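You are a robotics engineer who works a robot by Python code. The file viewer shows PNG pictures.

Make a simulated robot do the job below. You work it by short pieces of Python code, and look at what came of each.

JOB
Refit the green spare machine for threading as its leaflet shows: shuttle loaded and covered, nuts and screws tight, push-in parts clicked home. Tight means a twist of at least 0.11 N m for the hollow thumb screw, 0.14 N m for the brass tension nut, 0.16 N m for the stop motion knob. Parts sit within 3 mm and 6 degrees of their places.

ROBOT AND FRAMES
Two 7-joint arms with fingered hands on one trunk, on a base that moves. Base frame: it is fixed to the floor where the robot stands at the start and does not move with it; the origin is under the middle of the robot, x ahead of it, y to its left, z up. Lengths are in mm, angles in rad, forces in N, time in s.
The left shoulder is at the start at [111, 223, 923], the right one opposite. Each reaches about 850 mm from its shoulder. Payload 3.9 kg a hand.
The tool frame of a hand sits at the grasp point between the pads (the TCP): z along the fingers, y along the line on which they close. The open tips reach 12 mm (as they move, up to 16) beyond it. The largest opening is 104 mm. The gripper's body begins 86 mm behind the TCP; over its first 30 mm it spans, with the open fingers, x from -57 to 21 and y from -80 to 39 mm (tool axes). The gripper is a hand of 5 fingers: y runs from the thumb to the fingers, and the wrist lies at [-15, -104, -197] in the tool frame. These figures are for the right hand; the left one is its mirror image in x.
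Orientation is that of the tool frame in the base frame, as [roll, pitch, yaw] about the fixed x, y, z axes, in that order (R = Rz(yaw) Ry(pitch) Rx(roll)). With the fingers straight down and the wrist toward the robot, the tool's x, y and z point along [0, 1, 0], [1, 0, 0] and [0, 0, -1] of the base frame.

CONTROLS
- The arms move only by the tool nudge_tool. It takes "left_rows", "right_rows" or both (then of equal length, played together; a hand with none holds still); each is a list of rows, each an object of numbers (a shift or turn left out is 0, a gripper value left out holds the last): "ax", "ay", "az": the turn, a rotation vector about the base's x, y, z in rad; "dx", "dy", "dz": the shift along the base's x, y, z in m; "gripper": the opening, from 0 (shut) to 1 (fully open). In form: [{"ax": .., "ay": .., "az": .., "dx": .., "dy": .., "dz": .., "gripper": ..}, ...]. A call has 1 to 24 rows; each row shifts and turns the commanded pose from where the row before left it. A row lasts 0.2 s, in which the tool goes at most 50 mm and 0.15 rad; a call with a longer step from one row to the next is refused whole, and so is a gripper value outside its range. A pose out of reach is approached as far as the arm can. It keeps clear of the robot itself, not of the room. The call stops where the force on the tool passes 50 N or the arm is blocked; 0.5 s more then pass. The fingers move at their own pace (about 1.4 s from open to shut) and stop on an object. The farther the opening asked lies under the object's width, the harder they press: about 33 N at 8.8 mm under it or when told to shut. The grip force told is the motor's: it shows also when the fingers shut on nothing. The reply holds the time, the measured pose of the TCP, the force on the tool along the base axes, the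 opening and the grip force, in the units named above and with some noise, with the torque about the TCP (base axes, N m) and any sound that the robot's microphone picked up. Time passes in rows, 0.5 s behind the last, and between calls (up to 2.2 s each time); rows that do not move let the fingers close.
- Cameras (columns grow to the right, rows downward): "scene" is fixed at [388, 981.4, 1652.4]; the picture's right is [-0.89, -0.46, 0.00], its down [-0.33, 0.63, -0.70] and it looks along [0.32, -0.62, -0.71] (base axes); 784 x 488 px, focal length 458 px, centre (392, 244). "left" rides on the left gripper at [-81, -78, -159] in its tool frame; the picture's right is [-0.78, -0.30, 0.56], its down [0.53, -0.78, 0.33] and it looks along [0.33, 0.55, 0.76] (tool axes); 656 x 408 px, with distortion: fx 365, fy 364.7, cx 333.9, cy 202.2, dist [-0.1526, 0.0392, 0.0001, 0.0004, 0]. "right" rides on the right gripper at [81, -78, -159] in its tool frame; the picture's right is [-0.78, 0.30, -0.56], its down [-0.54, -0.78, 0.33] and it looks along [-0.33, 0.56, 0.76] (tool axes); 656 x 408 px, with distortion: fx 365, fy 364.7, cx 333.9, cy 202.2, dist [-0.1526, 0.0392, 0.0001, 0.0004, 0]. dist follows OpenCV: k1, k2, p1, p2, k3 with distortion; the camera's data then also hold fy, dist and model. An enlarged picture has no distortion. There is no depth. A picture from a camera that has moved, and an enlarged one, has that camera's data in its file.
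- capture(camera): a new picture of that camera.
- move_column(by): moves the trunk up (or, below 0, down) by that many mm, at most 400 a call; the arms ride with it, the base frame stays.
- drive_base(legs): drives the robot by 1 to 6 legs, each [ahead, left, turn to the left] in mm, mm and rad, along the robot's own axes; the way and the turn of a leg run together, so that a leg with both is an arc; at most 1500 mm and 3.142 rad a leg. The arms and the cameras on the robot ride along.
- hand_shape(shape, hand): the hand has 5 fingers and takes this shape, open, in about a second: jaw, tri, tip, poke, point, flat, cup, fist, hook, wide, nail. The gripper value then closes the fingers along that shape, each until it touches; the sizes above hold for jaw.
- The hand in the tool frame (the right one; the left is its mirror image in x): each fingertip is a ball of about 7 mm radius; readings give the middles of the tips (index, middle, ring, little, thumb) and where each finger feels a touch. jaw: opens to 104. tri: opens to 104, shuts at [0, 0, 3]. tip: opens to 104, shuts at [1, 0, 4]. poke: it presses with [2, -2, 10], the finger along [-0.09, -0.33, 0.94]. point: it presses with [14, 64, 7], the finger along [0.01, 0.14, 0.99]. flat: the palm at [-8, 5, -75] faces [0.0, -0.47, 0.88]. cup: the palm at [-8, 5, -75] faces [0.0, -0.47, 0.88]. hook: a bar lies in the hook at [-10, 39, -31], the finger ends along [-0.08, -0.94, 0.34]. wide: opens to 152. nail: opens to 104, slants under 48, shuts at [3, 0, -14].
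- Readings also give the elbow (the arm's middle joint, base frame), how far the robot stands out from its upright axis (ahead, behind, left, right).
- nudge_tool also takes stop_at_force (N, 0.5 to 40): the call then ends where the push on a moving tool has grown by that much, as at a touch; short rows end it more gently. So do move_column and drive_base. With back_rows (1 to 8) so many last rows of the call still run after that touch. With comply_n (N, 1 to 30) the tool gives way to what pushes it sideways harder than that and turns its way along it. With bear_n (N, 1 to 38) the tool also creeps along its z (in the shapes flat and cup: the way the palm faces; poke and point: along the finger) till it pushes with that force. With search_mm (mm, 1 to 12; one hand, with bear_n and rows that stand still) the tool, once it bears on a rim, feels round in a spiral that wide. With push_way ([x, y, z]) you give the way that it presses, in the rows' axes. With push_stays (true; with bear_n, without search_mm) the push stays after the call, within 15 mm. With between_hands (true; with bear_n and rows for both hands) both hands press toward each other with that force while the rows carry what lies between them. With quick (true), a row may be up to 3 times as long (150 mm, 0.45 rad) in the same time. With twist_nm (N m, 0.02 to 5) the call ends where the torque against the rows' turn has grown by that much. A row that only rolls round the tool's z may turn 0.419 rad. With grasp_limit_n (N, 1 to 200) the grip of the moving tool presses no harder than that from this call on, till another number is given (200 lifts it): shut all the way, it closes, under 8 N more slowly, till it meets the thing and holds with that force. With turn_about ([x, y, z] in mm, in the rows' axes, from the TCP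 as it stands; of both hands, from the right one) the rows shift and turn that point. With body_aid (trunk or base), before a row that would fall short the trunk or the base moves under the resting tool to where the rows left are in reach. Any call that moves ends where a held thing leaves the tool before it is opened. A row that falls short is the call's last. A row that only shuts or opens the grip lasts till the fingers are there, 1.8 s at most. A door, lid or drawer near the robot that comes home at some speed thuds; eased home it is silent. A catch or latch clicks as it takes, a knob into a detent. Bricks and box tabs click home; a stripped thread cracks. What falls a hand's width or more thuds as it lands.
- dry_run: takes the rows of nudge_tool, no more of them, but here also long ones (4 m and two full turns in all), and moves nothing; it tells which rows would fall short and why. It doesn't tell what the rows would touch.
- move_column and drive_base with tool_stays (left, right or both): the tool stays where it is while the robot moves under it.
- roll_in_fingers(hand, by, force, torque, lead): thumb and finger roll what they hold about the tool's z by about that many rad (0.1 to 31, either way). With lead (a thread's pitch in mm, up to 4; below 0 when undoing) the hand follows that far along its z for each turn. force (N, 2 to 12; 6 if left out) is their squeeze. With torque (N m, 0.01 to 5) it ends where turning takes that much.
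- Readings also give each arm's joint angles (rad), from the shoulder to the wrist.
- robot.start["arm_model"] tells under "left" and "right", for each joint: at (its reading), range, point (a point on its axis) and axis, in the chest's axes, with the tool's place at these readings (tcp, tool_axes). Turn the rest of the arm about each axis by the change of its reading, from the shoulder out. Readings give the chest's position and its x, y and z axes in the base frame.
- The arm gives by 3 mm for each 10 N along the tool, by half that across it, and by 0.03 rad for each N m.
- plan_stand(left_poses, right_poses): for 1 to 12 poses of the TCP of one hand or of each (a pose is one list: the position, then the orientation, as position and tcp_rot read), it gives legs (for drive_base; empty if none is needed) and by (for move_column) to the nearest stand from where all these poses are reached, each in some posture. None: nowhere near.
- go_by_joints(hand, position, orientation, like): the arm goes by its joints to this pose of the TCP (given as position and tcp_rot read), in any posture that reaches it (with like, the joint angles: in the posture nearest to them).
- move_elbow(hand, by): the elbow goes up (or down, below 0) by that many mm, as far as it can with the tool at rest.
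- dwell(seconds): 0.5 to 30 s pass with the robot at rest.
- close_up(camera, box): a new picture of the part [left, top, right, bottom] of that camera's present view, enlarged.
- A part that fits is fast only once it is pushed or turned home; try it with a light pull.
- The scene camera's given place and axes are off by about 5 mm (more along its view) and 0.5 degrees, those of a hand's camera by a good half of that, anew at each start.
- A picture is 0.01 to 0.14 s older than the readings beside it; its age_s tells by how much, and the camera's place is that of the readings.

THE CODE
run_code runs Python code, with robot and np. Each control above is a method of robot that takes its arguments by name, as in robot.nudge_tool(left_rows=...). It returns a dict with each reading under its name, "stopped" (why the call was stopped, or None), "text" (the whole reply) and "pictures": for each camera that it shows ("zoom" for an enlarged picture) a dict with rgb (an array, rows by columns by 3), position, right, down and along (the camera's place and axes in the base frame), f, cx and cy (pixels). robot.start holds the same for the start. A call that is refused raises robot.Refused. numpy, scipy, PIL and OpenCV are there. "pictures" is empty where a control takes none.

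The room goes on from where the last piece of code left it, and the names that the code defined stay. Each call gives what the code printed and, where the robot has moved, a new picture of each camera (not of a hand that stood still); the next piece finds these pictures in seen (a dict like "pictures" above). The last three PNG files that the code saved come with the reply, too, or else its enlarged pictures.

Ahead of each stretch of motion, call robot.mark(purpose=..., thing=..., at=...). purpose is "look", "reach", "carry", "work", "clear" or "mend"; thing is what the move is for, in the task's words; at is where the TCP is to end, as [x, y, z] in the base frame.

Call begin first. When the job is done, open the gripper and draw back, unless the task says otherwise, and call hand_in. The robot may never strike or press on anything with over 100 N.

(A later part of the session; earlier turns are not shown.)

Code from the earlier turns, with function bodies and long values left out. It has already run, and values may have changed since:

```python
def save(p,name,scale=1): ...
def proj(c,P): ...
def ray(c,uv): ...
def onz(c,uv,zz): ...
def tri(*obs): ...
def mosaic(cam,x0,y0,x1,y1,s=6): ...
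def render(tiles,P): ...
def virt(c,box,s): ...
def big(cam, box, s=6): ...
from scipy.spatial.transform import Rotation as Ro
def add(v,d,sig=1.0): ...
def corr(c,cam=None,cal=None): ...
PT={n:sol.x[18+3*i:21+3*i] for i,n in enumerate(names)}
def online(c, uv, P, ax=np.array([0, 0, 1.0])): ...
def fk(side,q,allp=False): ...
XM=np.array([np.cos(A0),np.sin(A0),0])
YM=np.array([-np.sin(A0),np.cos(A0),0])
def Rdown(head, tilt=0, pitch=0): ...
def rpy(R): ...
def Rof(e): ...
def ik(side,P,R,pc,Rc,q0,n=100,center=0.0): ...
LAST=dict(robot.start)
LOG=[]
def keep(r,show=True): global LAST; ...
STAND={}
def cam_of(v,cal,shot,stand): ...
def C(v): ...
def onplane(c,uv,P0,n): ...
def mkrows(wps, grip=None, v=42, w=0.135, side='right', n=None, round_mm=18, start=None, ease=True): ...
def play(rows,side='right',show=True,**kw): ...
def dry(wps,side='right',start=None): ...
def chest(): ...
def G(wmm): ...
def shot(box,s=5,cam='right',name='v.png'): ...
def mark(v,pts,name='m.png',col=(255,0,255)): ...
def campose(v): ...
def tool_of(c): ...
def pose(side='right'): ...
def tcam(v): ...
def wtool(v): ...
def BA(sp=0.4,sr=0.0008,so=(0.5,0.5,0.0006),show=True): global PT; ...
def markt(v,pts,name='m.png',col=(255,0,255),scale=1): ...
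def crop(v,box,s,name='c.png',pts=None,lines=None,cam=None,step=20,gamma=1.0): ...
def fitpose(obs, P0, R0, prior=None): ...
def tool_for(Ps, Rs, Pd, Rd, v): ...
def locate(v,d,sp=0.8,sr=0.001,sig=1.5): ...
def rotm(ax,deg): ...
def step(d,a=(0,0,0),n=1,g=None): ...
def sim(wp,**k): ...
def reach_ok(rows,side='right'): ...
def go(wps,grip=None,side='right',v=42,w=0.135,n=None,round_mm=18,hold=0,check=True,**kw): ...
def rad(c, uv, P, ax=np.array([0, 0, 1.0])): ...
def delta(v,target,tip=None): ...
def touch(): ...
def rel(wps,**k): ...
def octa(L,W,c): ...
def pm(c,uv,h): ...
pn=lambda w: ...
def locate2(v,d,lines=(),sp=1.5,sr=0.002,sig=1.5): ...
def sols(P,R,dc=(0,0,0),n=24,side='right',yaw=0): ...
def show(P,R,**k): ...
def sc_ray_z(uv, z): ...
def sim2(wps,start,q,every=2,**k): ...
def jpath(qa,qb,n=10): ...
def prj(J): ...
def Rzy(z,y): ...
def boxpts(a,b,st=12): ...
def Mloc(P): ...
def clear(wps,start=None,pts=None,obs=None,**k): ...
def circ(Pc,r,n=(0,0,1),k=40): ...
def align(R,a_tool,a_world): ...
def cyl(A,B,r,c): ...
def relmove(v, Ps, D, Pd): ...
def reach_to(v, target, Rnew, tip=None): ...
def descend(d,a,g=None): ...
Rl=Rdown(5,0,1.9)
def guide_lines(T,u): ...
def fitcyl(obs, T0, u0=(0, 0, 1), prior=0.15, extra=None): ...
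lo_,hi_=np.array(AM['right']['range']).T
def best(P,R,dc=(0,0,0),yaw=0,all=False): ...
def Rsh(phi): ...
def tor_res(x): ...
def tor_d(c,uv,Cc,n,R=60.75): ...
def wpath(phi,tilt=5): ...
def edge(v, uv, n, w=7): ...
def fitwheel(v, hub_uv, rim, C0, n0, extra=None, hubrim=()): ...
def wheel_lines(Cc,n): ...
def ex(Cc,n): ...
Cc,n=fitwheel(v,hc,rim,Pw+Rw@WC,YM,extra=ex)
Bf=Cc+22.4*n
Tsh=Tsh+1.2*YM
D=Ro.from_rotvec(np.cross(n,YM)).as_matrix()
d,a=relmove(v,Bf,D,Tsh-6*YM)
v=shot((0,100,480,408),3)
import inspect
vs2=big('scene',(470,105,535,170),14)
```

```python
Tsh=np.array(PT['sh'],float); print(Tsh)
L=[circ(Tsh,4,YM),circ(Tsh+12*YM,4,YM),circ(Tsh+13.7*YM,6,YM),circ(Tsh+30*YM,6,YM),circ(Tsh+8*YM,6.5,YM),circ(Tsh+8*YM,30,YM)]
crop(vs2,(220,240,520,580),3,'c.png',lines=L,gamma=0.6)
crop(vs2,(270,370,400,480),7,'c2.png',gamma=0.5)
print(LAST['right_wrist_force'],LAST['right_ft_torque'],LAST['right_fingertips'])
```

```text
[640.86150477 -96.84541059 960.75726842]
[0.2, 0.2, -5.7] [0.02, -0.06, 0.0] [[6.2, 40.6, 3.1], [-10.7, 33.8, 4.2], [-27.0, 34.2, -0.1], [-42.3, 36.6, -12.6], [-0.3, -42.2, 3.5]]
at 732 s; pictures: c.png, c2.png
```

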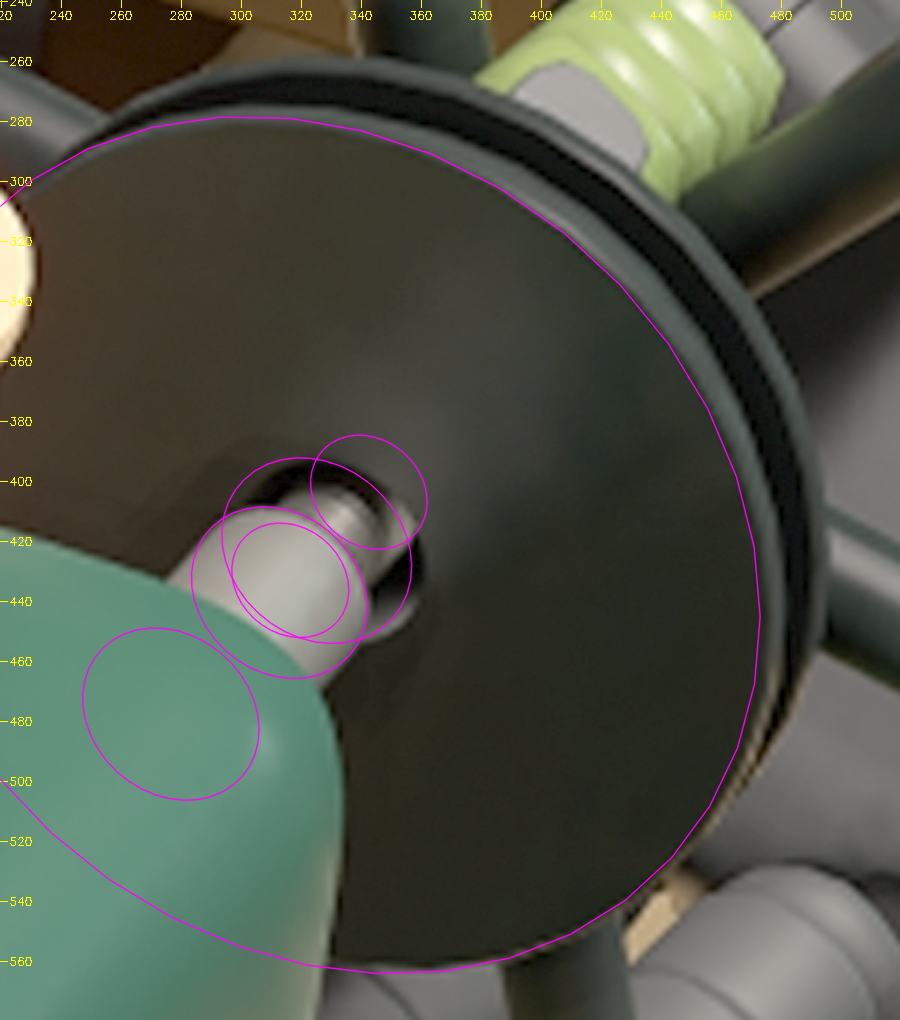

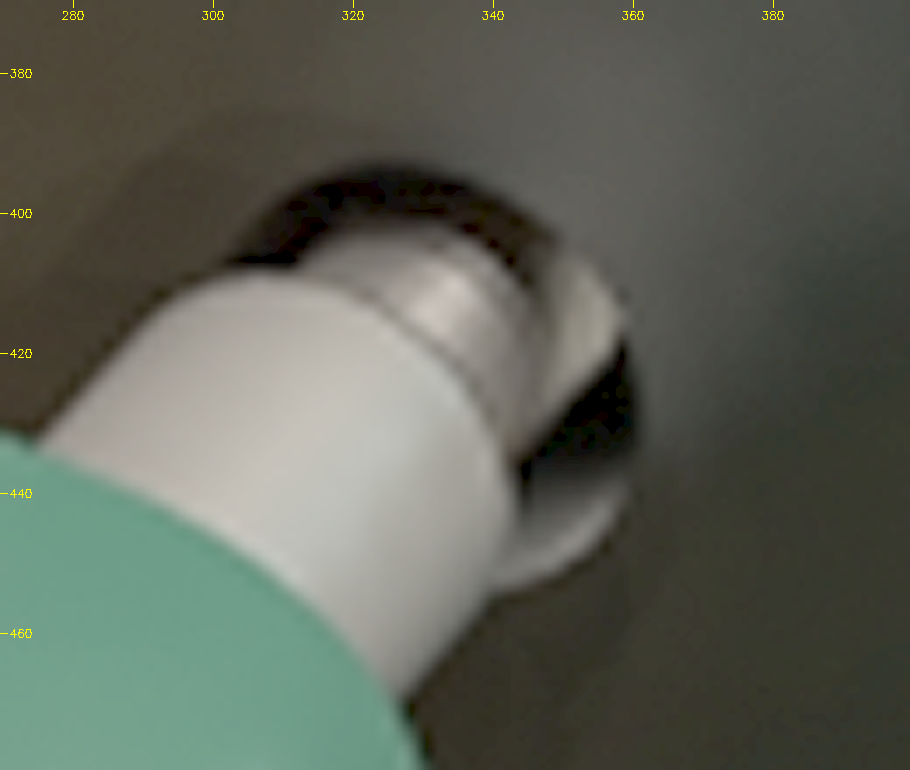

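```python
ZM=np.array([0,0,1.])
P0,R0=pose()
robot.mark(purpose='work',thing='handwheel',at=[float(x) for x in P0+36*YM])
r=play(step(2*YM+0.4*XM+0.4*ZM)+step(8*YM,n=4)+step(10*YM,n=3),stop_at_force=6); touch()
print((pose()[0]-P0)@np.c_[XM,YM,ZM])
vs2=big('scene',(470,105,535,170),14); save(vs2,'vs2.png')
```

```text
t 734.2 P [654.1, -86.5, 940.1] rot [-1.384, -0.341, -0.234] F [-0.1, -0.7, -7.4] T [0.02, -0.09, 0.0] w 64.3 g 17.8 | stop: None | ["right joints allow a turn about the tool's z of: [0.873, -2.443]"]
   tips [[6.2, 40.6, 3.1], [0.0, -41.6, 2.8]] touch [[6.2, 41.8, -12.7], [-10.9, 40.9, -12.7], [-25.5, 35.2, -11.7], None, [1.1, -38.9, -2.4]]
[-1.33936682 18.47928508  0.82402451]
at 734 s; pictures: scene, right, vs2.png
```

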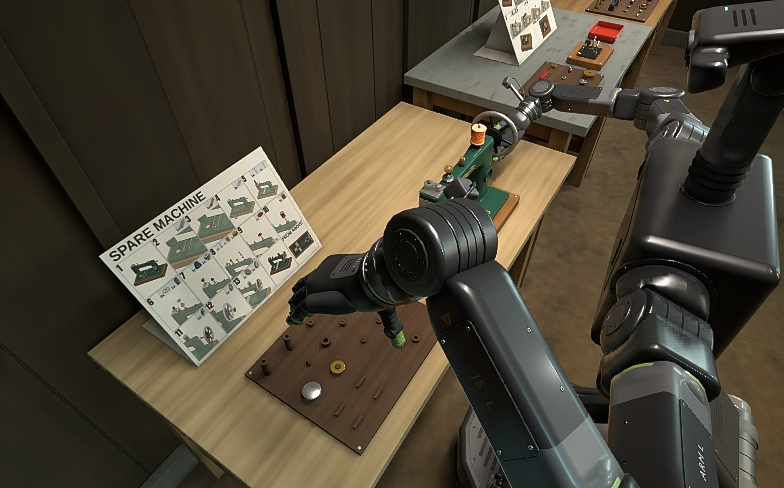

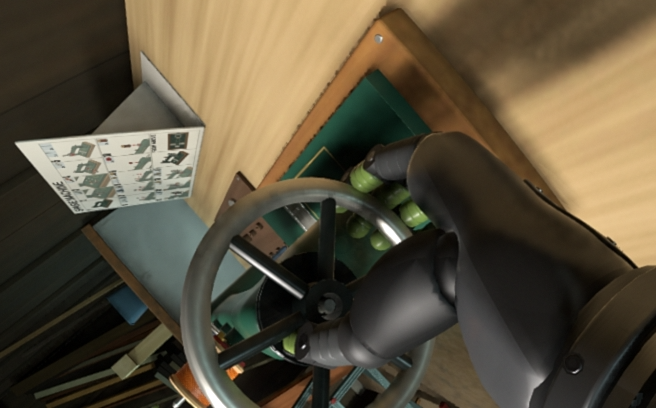

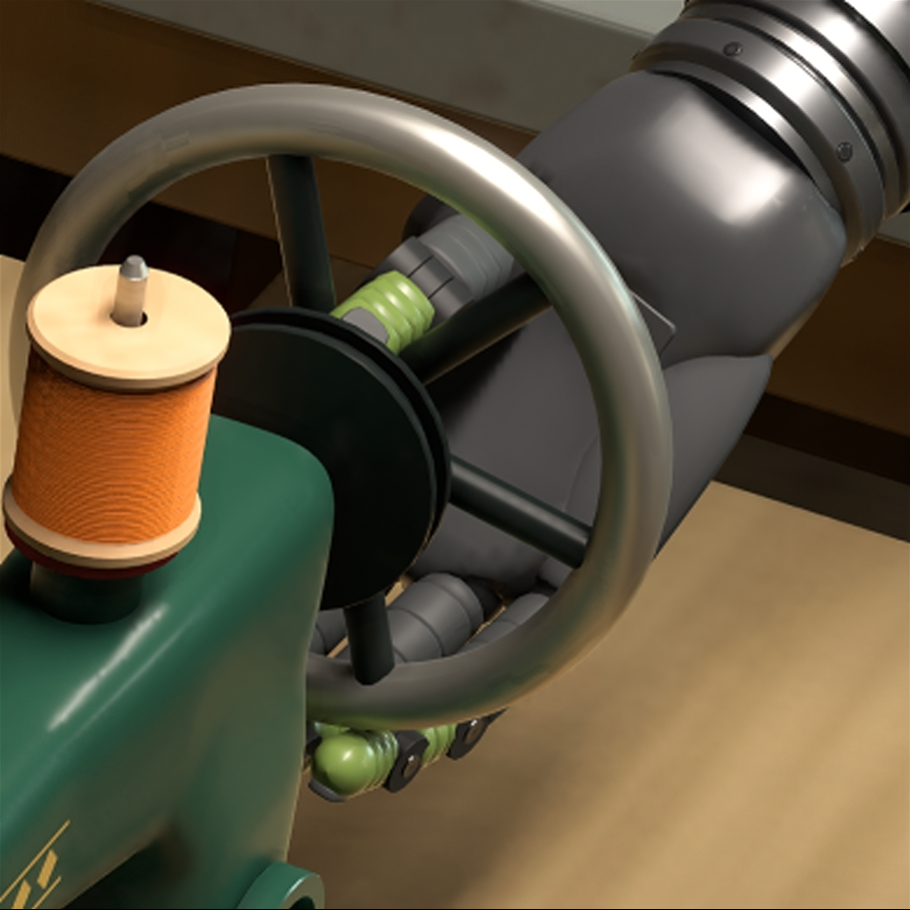

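```python
r=play(step(5*YM-0.6*ZM,n=1)+step(5*YM,n=1)+step(12*YM,n=6),stop_at_force=4); touch()
print((pose()[0]-P0)@np.c_[XM,YM,ZM])
vs2=big('scene',(470,105,535,170),14); save(vs2,'vs2.png')
vr2=shot((220,140,460,400),4,'right','vr2.png')
```

```text
t 736.5 P [656.4, -70.4, 939.6] rot [-1.38, -0.341, -0.239] F [0.3, -1.6, -5.3] T [0.06, -0.06, -0.02] w 64.3 g 18.1 | stop: stopped in row 8 (right hand): the force on the tool changed by as much as was asked; the commanded pose now lies on the row's line, as far along as the tool got | ["right joints allow a turn about the tool's z of: [0.873, -2.618]", "stopped in row 8 (right hand): the force on the tool changed by as much as was asked; the commanded pose now lies on the row's line, as far along as the tool got"]
   tips [[6.2, 41.6, 3.4], [0.0, -41.6, 2.8]] touch [[7.0, 42.5, -12.5], [-10.3, 41.3, -12.2], [-25.8, 36.7, -12.6], None, [-0.3, -38.8, -1.2]]
[ 0.2807246  35.81559152 -1.10810459]
at 736 s; pictures: scene, right, vs2.png, vr2.png
```

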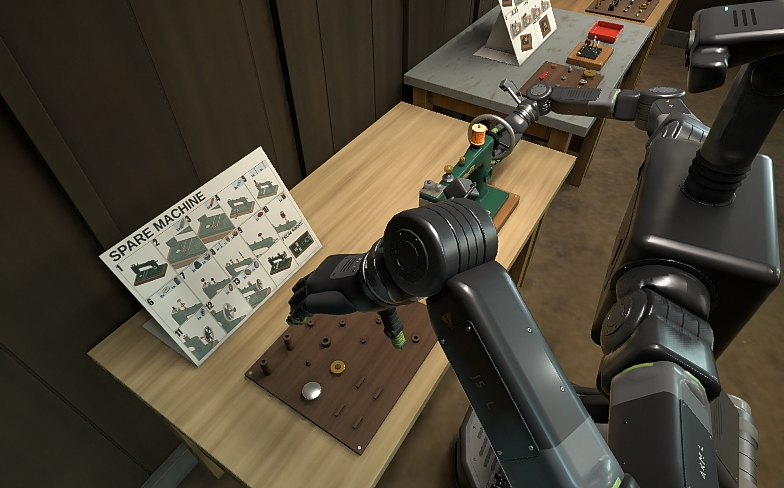

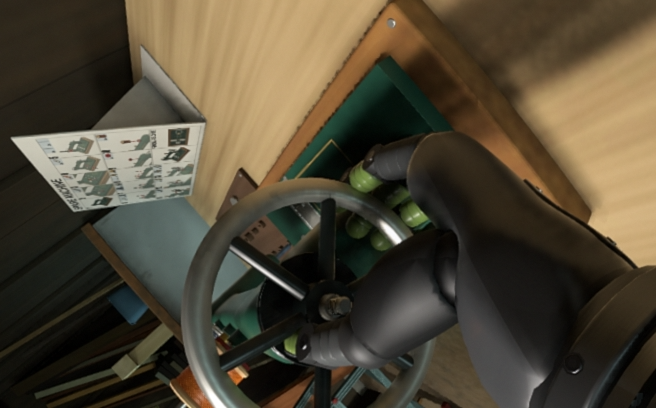

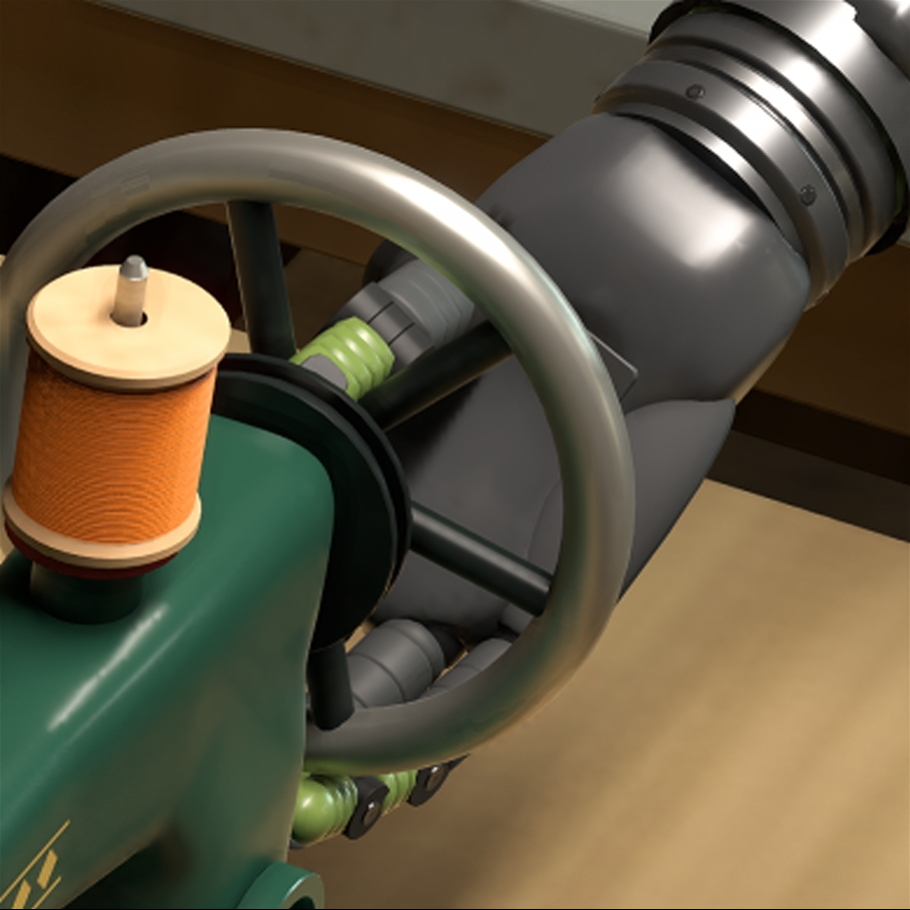

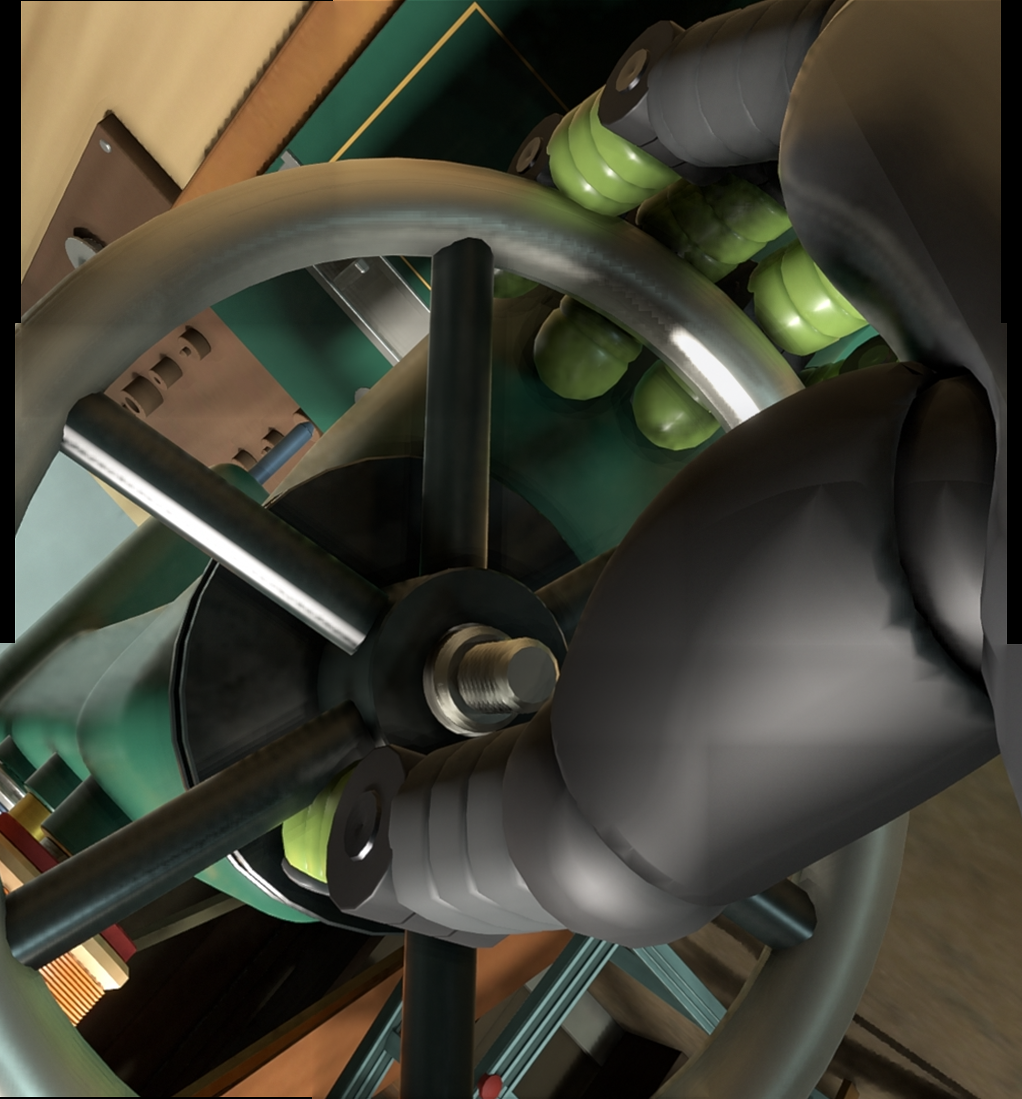

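```python
crop(vr2,(350,550,590,770),4,'c.png',gamma=0.55)
```

```text
at 736 s; pictures: c.png
```

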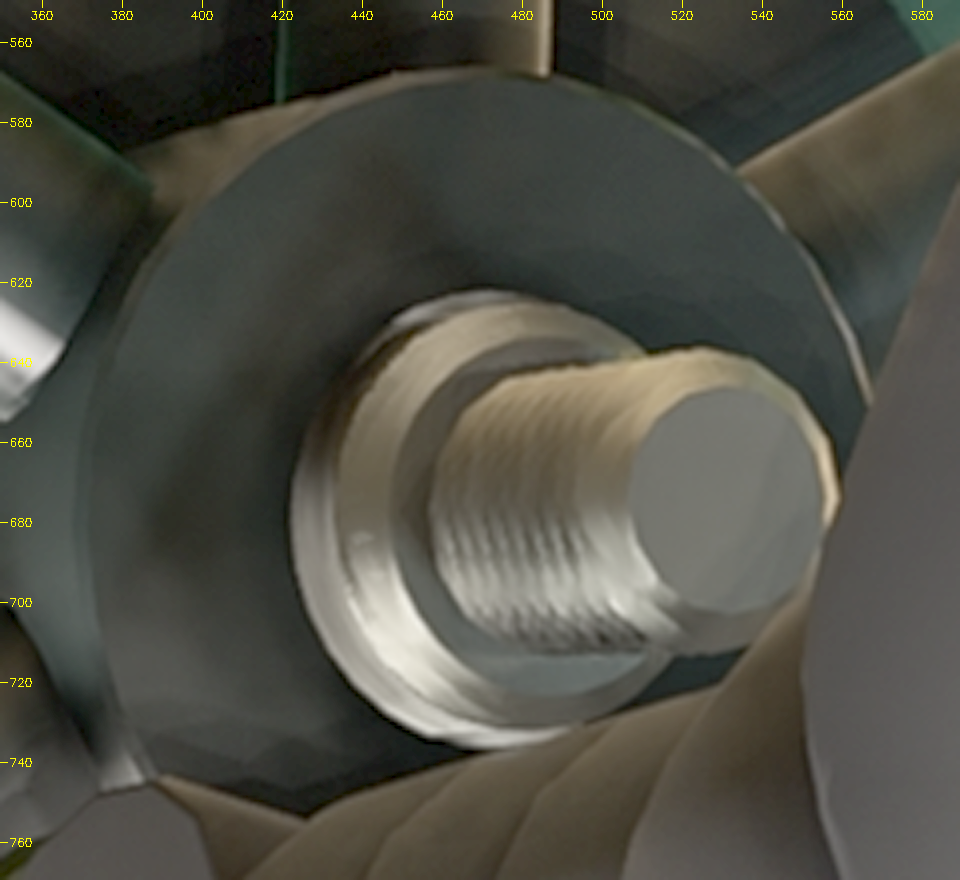

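```python
c=C(vr2)
obs=[(c,'c',0,'r0',[(507,674),(531,646),(555,676),(531,702),(513,654),(515,695)]),
     (c,'c','h1',4,[(457,677),(468,650),(468,704)]),
     (c,'c','h1','r1',[(447,677),(460,645),(484,634),(462,712),(485,724)]),
     (c,'c','h2',6,[(434,678),(448,642),(480,626),(455,722)]),
     (c,'c','h3','r3',[(422,680),(440,640),(470,622),(440,724),(470,737)]),
     (c,'c','h3',13,[(370,680),(385,612),(425,578),(470,567),(520,582),(555,625),(567,652),(378,725)])]
T,u,E=fitcyl(obs,Tsh,-YM,prior=0.01,extra=dict(r0=(3,1),h1=(12,3),r1=(5,1),h2=(13.7,3),h3=(15,5),r3=(6.5,1)))
print(T-Tsh)
```

```text
T [641.96 -98.6  960.44] u [-0.096 -0.995 -0.006] {'r0': 2.93, 'h1': 11.19, 'r1': 5.06, 'h2': 12.92, 'h3': 15.7, 'r3': 6.42} res [-0.04  0.01 -0.01 -0.02  0.04  0.02 -0.04 -0.   -0.12  0.13  0.02 -0.15 -0.03  0.04  0.08 -0.08 -0.09 -0.06  0.02 -0.35  0.15  0.1   0.06 -0.15  0.41  0.05
  0.02  0.11 -0.2   0.   -0.16]
[ 1.09803083 -1.75934812 -0.31383386]
at 736 s; pictures: none, as the robot has not moved
```

```python
P0,R0=pose()
robot.mark(purpose='clear',thing='handwheel',at=[float(x) for x in P0-45*YM])
r=play([{'gripper':100/152}]); touch(); print(LAST['right_fingertips'])
if not any(LOG[-1].get('right_touch') or []):
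    r=play(step(-8*YM)+step(-12*YM)+step(-25*YM),stop_at_force=4); touch()
vr3=shot((150,100,460,400),3,'right','vr3.png')
vs2=big('scene',(470,105,535,170),14); save(vs2,'vs2.png')
```

```text
t 738.2 P [656.0, -68.8, 939.6] rot [-1.388, -0.34, -0.233] F [-1.0, -1.6, -0.2] T [-0.15, 0.0, 0.01] w 99.3 g 0.1 | stop: None | ["right joints allow a turn about the tool's z of: [0.873, -2.618]"]
   tips [[5.8, 56.6, 3.4], [-0.3, -56.9, 1.6]] touch [None, [-15.9, 60.3, 10.8], [-30.6, 62.0, 7.1], None, None]
[[5.8, 56.6, 3.4], [-10.6, 58.2, 4.6], [-26.9, 58.2, 0.5], [-43.0, 53.9, -17.3], [-0.3, -56.9, 1.6]]
at 738 s; pictures: scene, right, vr3.png, vs2.png
```

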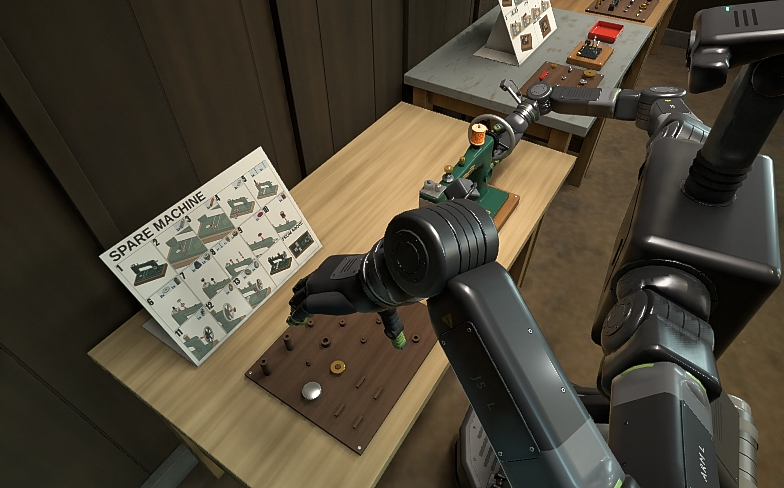

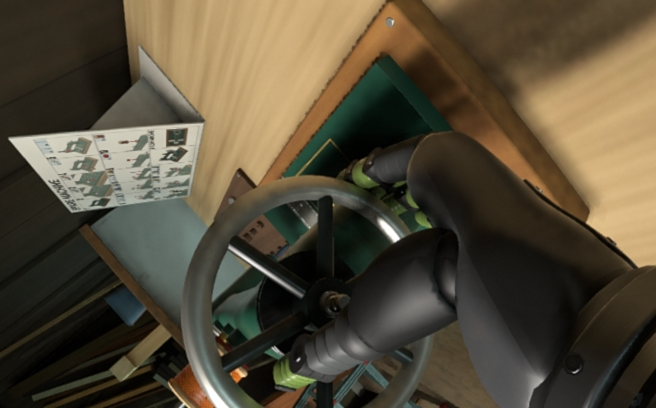

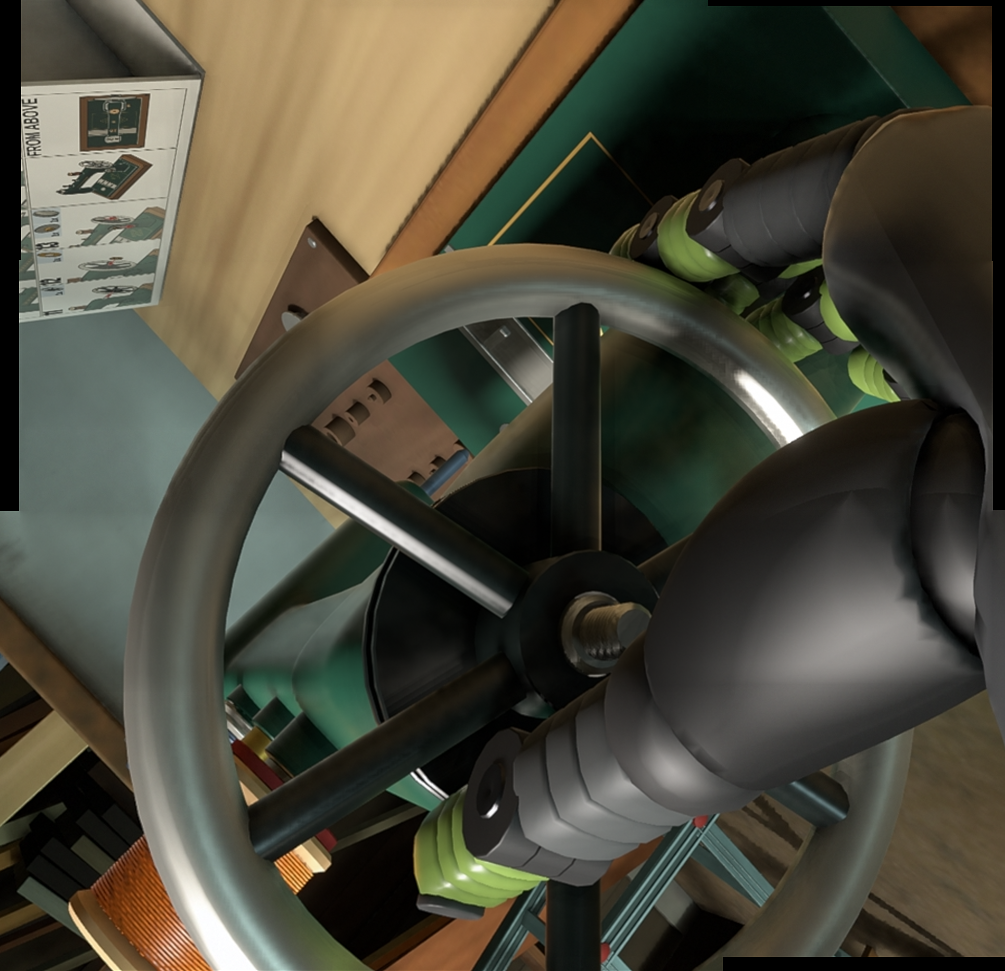

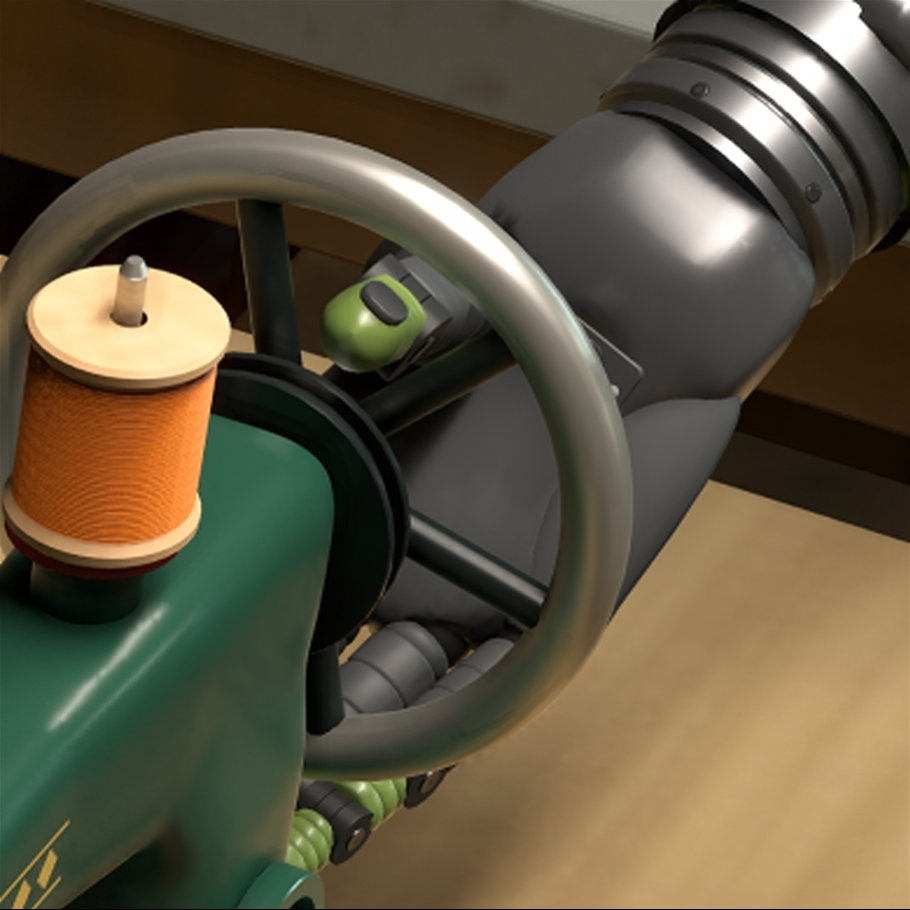

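View /workdir/runs/start0/leaf_b.png

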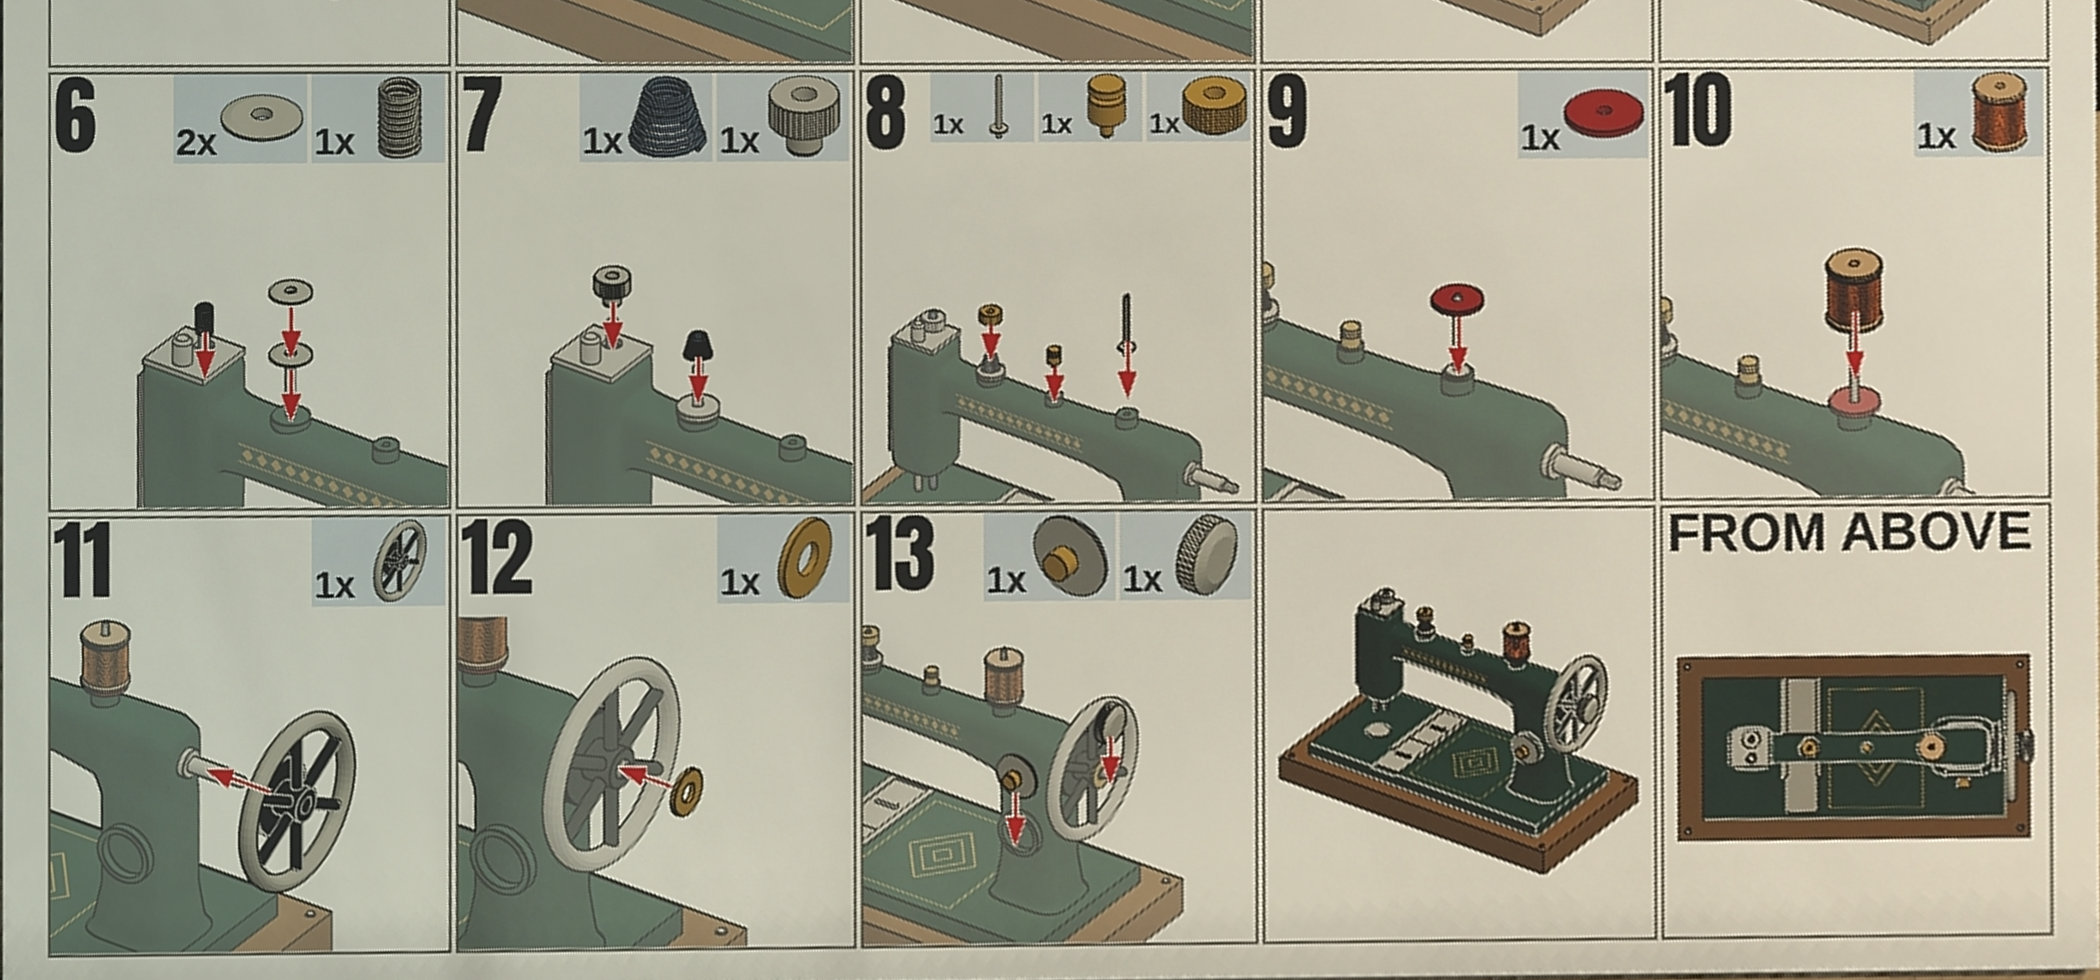

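```python
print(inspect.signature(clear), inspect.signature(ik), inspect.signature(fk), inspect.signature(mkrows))
print({k:np.round(PT[k],1).tolist() for k in ['wash','cover','ring','sh'] if k in PT}); print(list(PT)); print(STAND)
print(chest(), lo_, hi_, LAST['right_joint angles'], LAST['right_elbow'])
def boxd(p,lo,hi): return np.linalg.norm(np.maximum(0,np.maximum(lo-p,p-hi)))
HB=[(np.array([645,215,860]),np.array([700,268,1045])),(np.array([620,-80,812]),np.array([690,215,1030]))]
def segd(a,b): return min(boxd(a+(b-a)*t,*B) for t in np.linspace(0,1,21) for B in HB)
for name,P in [('wash',(712.5,608.8,782)),('knob',(730,680,785)),('cover',(822,471,788))]:
  for dy in (0,120,250):
    for h in (-15,5,25):
        R=Rdown(h,0,1.9); o=best(np.array(P,float),R,dc=(0,dy,0),all=True)
        if not o: print(name,dy,h,'none'); continue
        m,q,el=o[0]; w=np.array(P)+R@[-15,-104,-197]
        print(name,dy,h,round(m,2),q.round(2),el.round(),'fore',round(segd(el,w)))
```

```text
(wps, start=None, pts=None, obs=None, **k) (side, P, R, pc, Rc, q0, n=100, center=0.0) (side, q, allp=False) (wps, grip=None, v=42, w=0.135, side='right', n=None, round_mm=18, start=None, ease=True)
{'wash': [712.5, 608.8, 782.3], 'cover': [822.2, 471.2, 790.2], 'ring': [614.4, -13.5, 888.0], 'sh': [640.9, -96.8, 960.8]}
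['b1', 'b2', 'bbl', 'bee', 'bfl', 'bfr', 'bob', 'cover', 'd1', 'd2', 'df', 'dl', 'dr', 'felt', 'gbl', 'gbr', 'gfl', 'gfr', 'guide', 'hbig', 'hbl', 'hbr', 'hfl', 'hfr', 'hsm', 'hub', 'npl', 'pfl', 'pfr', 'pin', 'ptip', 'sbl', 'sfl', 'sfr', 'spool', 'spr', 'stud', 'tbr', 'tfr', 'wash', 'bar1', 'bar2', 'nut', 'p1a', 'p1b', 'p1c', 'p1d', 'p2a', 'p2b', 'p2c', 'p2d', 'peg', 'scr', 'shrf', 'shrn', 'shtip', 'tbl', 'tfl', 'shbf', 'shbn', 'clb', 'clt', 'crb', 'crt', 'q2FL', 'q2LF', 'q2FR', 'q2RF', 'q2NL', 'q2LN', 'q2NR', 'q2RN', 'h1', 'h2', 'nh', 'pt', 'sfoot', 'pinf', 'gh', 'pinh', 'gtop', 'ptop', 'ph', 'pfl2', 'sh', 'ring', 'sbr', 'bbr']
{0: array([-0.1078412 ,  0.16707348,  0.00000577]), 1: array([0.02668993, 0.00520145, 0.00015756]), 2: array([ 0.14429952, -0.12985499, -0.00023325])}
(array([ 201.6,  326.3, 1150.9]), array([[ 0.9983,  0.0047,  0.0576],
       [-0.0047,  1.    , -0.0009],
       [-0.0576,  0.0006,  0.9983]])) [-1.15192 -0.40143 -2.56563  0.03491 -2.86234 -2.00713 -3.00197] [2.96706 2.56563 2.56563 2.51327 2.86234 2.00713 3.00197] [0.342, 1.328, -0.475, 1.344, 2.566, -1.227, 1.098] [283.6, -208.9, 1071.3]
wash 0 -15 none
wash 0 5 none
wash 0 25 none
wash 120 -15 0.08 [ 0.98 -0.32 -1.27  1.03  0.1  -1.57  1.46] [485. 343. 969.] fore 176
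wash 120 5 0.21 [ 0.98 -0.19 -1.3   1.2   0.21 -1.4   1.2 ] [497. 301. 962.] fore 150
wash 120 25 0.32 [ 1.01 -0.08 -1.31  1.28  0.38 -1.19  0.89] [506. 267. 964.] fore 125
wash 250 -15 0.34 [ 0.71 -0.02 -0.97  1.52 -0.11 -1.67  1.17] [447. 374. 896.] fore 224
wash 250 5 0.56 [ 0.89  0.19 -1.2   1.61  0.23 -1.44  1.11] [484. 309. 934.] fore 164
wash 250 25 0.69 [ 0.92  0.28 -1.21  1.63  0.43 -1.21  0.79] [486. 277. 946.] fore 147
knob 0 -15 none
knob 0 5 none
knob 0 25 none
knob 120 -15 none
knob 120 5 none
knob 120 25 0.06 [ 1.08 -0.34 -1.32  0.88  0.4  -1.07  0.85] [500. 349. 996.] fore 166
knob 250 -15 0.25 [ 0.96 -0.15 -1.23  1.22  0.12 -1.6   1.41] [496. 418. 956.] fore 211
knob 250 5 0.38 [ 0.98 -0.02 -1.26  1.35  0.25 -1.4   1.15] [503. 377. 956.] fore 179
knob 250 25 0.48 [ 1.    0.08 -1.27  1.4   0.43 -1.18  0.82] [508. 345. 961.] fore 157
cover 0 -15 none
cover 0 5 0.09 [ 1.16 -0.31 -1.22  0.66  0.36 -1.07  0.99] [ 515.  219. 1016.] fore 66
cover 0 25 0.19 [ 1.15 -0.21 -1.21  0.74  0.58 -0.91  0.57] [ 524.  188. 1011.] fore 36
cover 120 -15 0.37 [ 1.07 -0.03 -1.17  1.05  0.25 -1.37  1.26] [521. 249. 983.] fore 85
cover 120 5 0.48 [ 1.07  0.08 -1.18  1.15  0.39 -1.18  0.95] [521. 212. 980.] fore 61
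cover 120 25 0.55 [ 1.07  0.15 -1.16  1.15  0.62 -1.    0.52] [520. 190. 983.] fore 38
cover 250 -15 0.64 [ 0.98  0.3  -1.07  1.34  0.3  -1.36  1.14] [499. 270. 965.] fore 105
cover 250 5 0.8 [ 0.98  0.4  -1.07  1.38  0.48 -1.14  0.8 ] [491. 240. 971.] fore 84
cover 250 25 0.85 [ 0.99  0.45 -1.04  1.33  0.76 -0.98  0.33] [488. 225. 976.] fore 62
at 738 s; pictures: none, as the robot has not moved
```

```python
P0,R0=pose(); q0=np.array(LAST['right_joint angles'])
from scipy.spatial.transform import Slerp
def mix(Ra,Rb,t): return Slerp([0,1],Ro.from_matrix([Ra,Rb]))(t).as_matrix()
P1=P0-35*YM
wA=[(P0-75*YM+[-5,0,10],R0),(np.array([610,-150,1050.]),mix(R0,Rl,0.4)),(np.array([600,-30,1100.]),mix(R0,Rl,0.8)),(np.array([600,150,1090.]),Rl)]
st,q=sim2(wA,(P1,R0),q0)
try: clear(wA,(P1,R0))
except Exception as e: print(e)
print(len(mkrows(wA,start=(P1,R0))))
```

```text
[ 647. -118.  946.] [ 0.4   1.32 -0.47  1.16  2.55 -1.39  1.05] 0.0 [ 285. -213. 1068.]
[ 636. -144.  969.] [ 0.49  1.35 -0.46  1.1   2.46 -1.5   0.98] 0.0 [ 288. -216. 1081.]
[ 626. -146. 1000.] [ 0.57  1.41 -0.44  1.18  2.33 -1.53  0.89] 0.0 [ 284. -220. 1102.]
[ 616. -149. 1030.] [ 0.66  1.45 -0.42  1.26  2.19 -1.57  0.8 ] 0.0 [ 279. -223. 1120.]
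[ 609. -137. 1055.] [ 0.72  1.5  -0.38  1.4   2.08 -1.56  0.73] 0.0 [ 272. -225. 1134.]
[ 606. -101. 1070.] [ 0.77  1.52 -0.35  1.63  1.96 -1.51  0.74] 0.0 [ 267. -225. 1143.]
[ 603.  -64. 1086.] [ 0.86  1.47 -0.32  1.83  1.79 -1.55  0.77] 0.0 [ 279. -224. 1134.]
[ 600.  -21. 1099.] [ 1.01  1.34 -0.33  2.01  1.6  -1.66  0.81] 0.0 [ 315. -216. 1116.]
[ 600.   59. 1095.] [ 1.2   1.1  -0.47  2.22  1.4  -1.82  0.97] 0.0 [ 389. -186. 1099.]
[ 600.  133. 1091.] [ 1.36  0.84 -0.67  2.32  1.23 -1.96  1.1 ] 0.0 [ 463. -134. 1103.]
clearance {}
20
at 738 s; pictures: none, as the robot has not moved
```

```python
Rc_=Rdown(10,0,25)
wA=[(P0-75*YM+[-3,0,10],R0),(np.array([640,-155,1050.]),mix(R0,Rc_,0.4)),(np.array([670,-90,1120.]),mix(R0,Rc_,0.75)),(np.array([690,60,1120.]),Rc_)]
st,q=sim2(wA,(P1,R0),q0); print(q.round(2))
# after the drive
_ch=chest
def chest_at(dy): 
    pc,Rc=_ch(); return lambda: (pc+np.array([0,dy,0]),Rc)
chest=chest_at(220)
wB=[(np.array([700,480,1040.]),Rdown(8,0,12)),(np.array([712.5,608.8,870]),Rl),(np.array([712.5,608.8,812]),Rl)]
sim2(wB,(st[0]+[0,220,0],st[1]),q)
chest=_ch
print(LAST['left_position'],LAST['left_elbow'])
```

```text
[ 648. -118.  945.] [ 0.4   1.31 -0.47  1.16  2.55 -1.39  1.06] 0.0 [ 286. -213. 1067.]
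[ 643. -145.  967.] [ 0.48  1.34 -0.46  1.1   2.46 -1.47  0.98] 0.0 [ 289. -215. 1079.]
[ 642. -148.  994.] [ 0.53  1.4  -0.43  1.18  2.36 -1.44  0.87] 0.0 [ 283. -220. 1099.]
[ 641. -151. 1021.] [ 0.57  1.46 -0.4   1.26  2.27 -1.4   0.76] 0.0 [ 275. -223. 1119.]
[ 641. -154. 1047.] [ 0.61  1.52 -0.37  1.35  2.19 -1.35  0.66] 0.0 [ 266. -225. 1137.]
[ 648. -137. 1070.] [ 0.65  1.55 -0.34  1.49  2.07 -1.27  0.61] 0.0 [ 261. -226. 1147.]
[ 658. -116. 1092.] [ 0.7   1.54 -0.29  1.63  1.91 -1.23  0.59] 0.0 [ 263. -226. 1146.]
[ 667.  -96. 1113.] [ 0.78  1.49 -0.26  1.75  1.72 -1.22  0.57] 0.0 [ 273. -225. 1137.]
[ 676.  -45. 1120.] [ 0.86  1.4  -0.28  1.96  1.48 -1.21  0.63] 0.0 [ 294. -221. 1120.]
[ 685.   21. 1120.] [ 0.99  1.24 -0.39  2.15  1.17 -1.29  0.69] 0.0 [ 340. -206. 1094.]
[ 690.   60. 1120.] [ 1.06  1.12 -0.48  2.24  0.99 -1.36  0.7 ] 0.0 [ 374. -190. 1082.]
[ 1.06  1.12 -0.48  2.24  0.99 -1.36  0.7 ]
[ 691.  295. 1114.] [ 1.09  1.07 -0.51  2.25  0.95 -1.41  0.73] 0.0 [ 390.   39. 1078.]
[ 694.  360. 1088.] [ 1.18  0.84 -0.68  2.25  0.81 -1.6   0.85] 0.0 [ 450.   85. 1064.]
[ 698.  433. 1059.] [ 1.24  0.6  -0.85  2.18  0.69 -1.74  0.96] 0.0 [ 501.  148. 1055.]
[ 702.  497. 1018.] [ 1.23  0.42 -0.98  2.06  0.59 -1.78  1.04] 0.0 [ 526.  204. 1041.]
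[706. 544. 955.] [ 1.17  0.29 -1.1   1.93  0.49 -1.73  1.1 ] 0.0 [ 528.  243. 1015.]
[711. 591. 893.] [ 1.11  0.16 -1.19  1.73  0.41 -1.65  1.14] 0.0 [526. 285. 993.]
[712. 609. 828.] [ 1.03  0.12 -1.26  1.61  0.34 -1.53  1.17] 0.0 [513. 300. 969.]
[575.1, 719.7, 1184.4] [236.8, 864.4, 1236.0]
at 738 s; pictures: none, as the robot has not moved
```

```python
r=play(step(-6*YM)+step(-12*YM)+step(-17*YM),stop_at_force=4); touch()
vr3=shot((150,60,460,400),3,'right','vr3.png')
if not r['stopped']:
    robot.mark(purpose='reach',thing='brass washer',at=[712.5,608.8,780])
    go(wA)
vs2=big('scene',(465,100,535,190),10); save(vs2,'vs2.png')
```

```text
t 740.0 P [651.9, -102.2, 939.5] rot [-1.384, -0.342, -0.234] F [0.1, 0.8, 0.5] T [0.0, -0.01, -0.02] w 99.2 g 0.1 | stop: None | ["right joints allow a turn about the tool's z of: [0.698, -2.443]"]
   tips [[5.8, 56.6, 3.4], [-0.3, -56.9, 1.6]] touch None
t 744.7 P [691.9, 60.2, 1118.7] rot [2.703, 0.006, 1.747] F [-0.1, 0.8, 0.6] T [0.01, 0.01, 0.02] w 99.2 g 0.1 | stop: None | ["right joints allow a turn about the tool's z of: [2.094, -3.665]"]
  err [ 1.5 -0.1 -2. ] [-0.005 -0.005  0.002] q [1.031, 1.124, -0.449, 2.25, 0.986, -1.353, 0.688] elb [375.2, -188.8, 1077.8]
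at 745 s; pictures: scene, right, vr3.png, vs2.png
```

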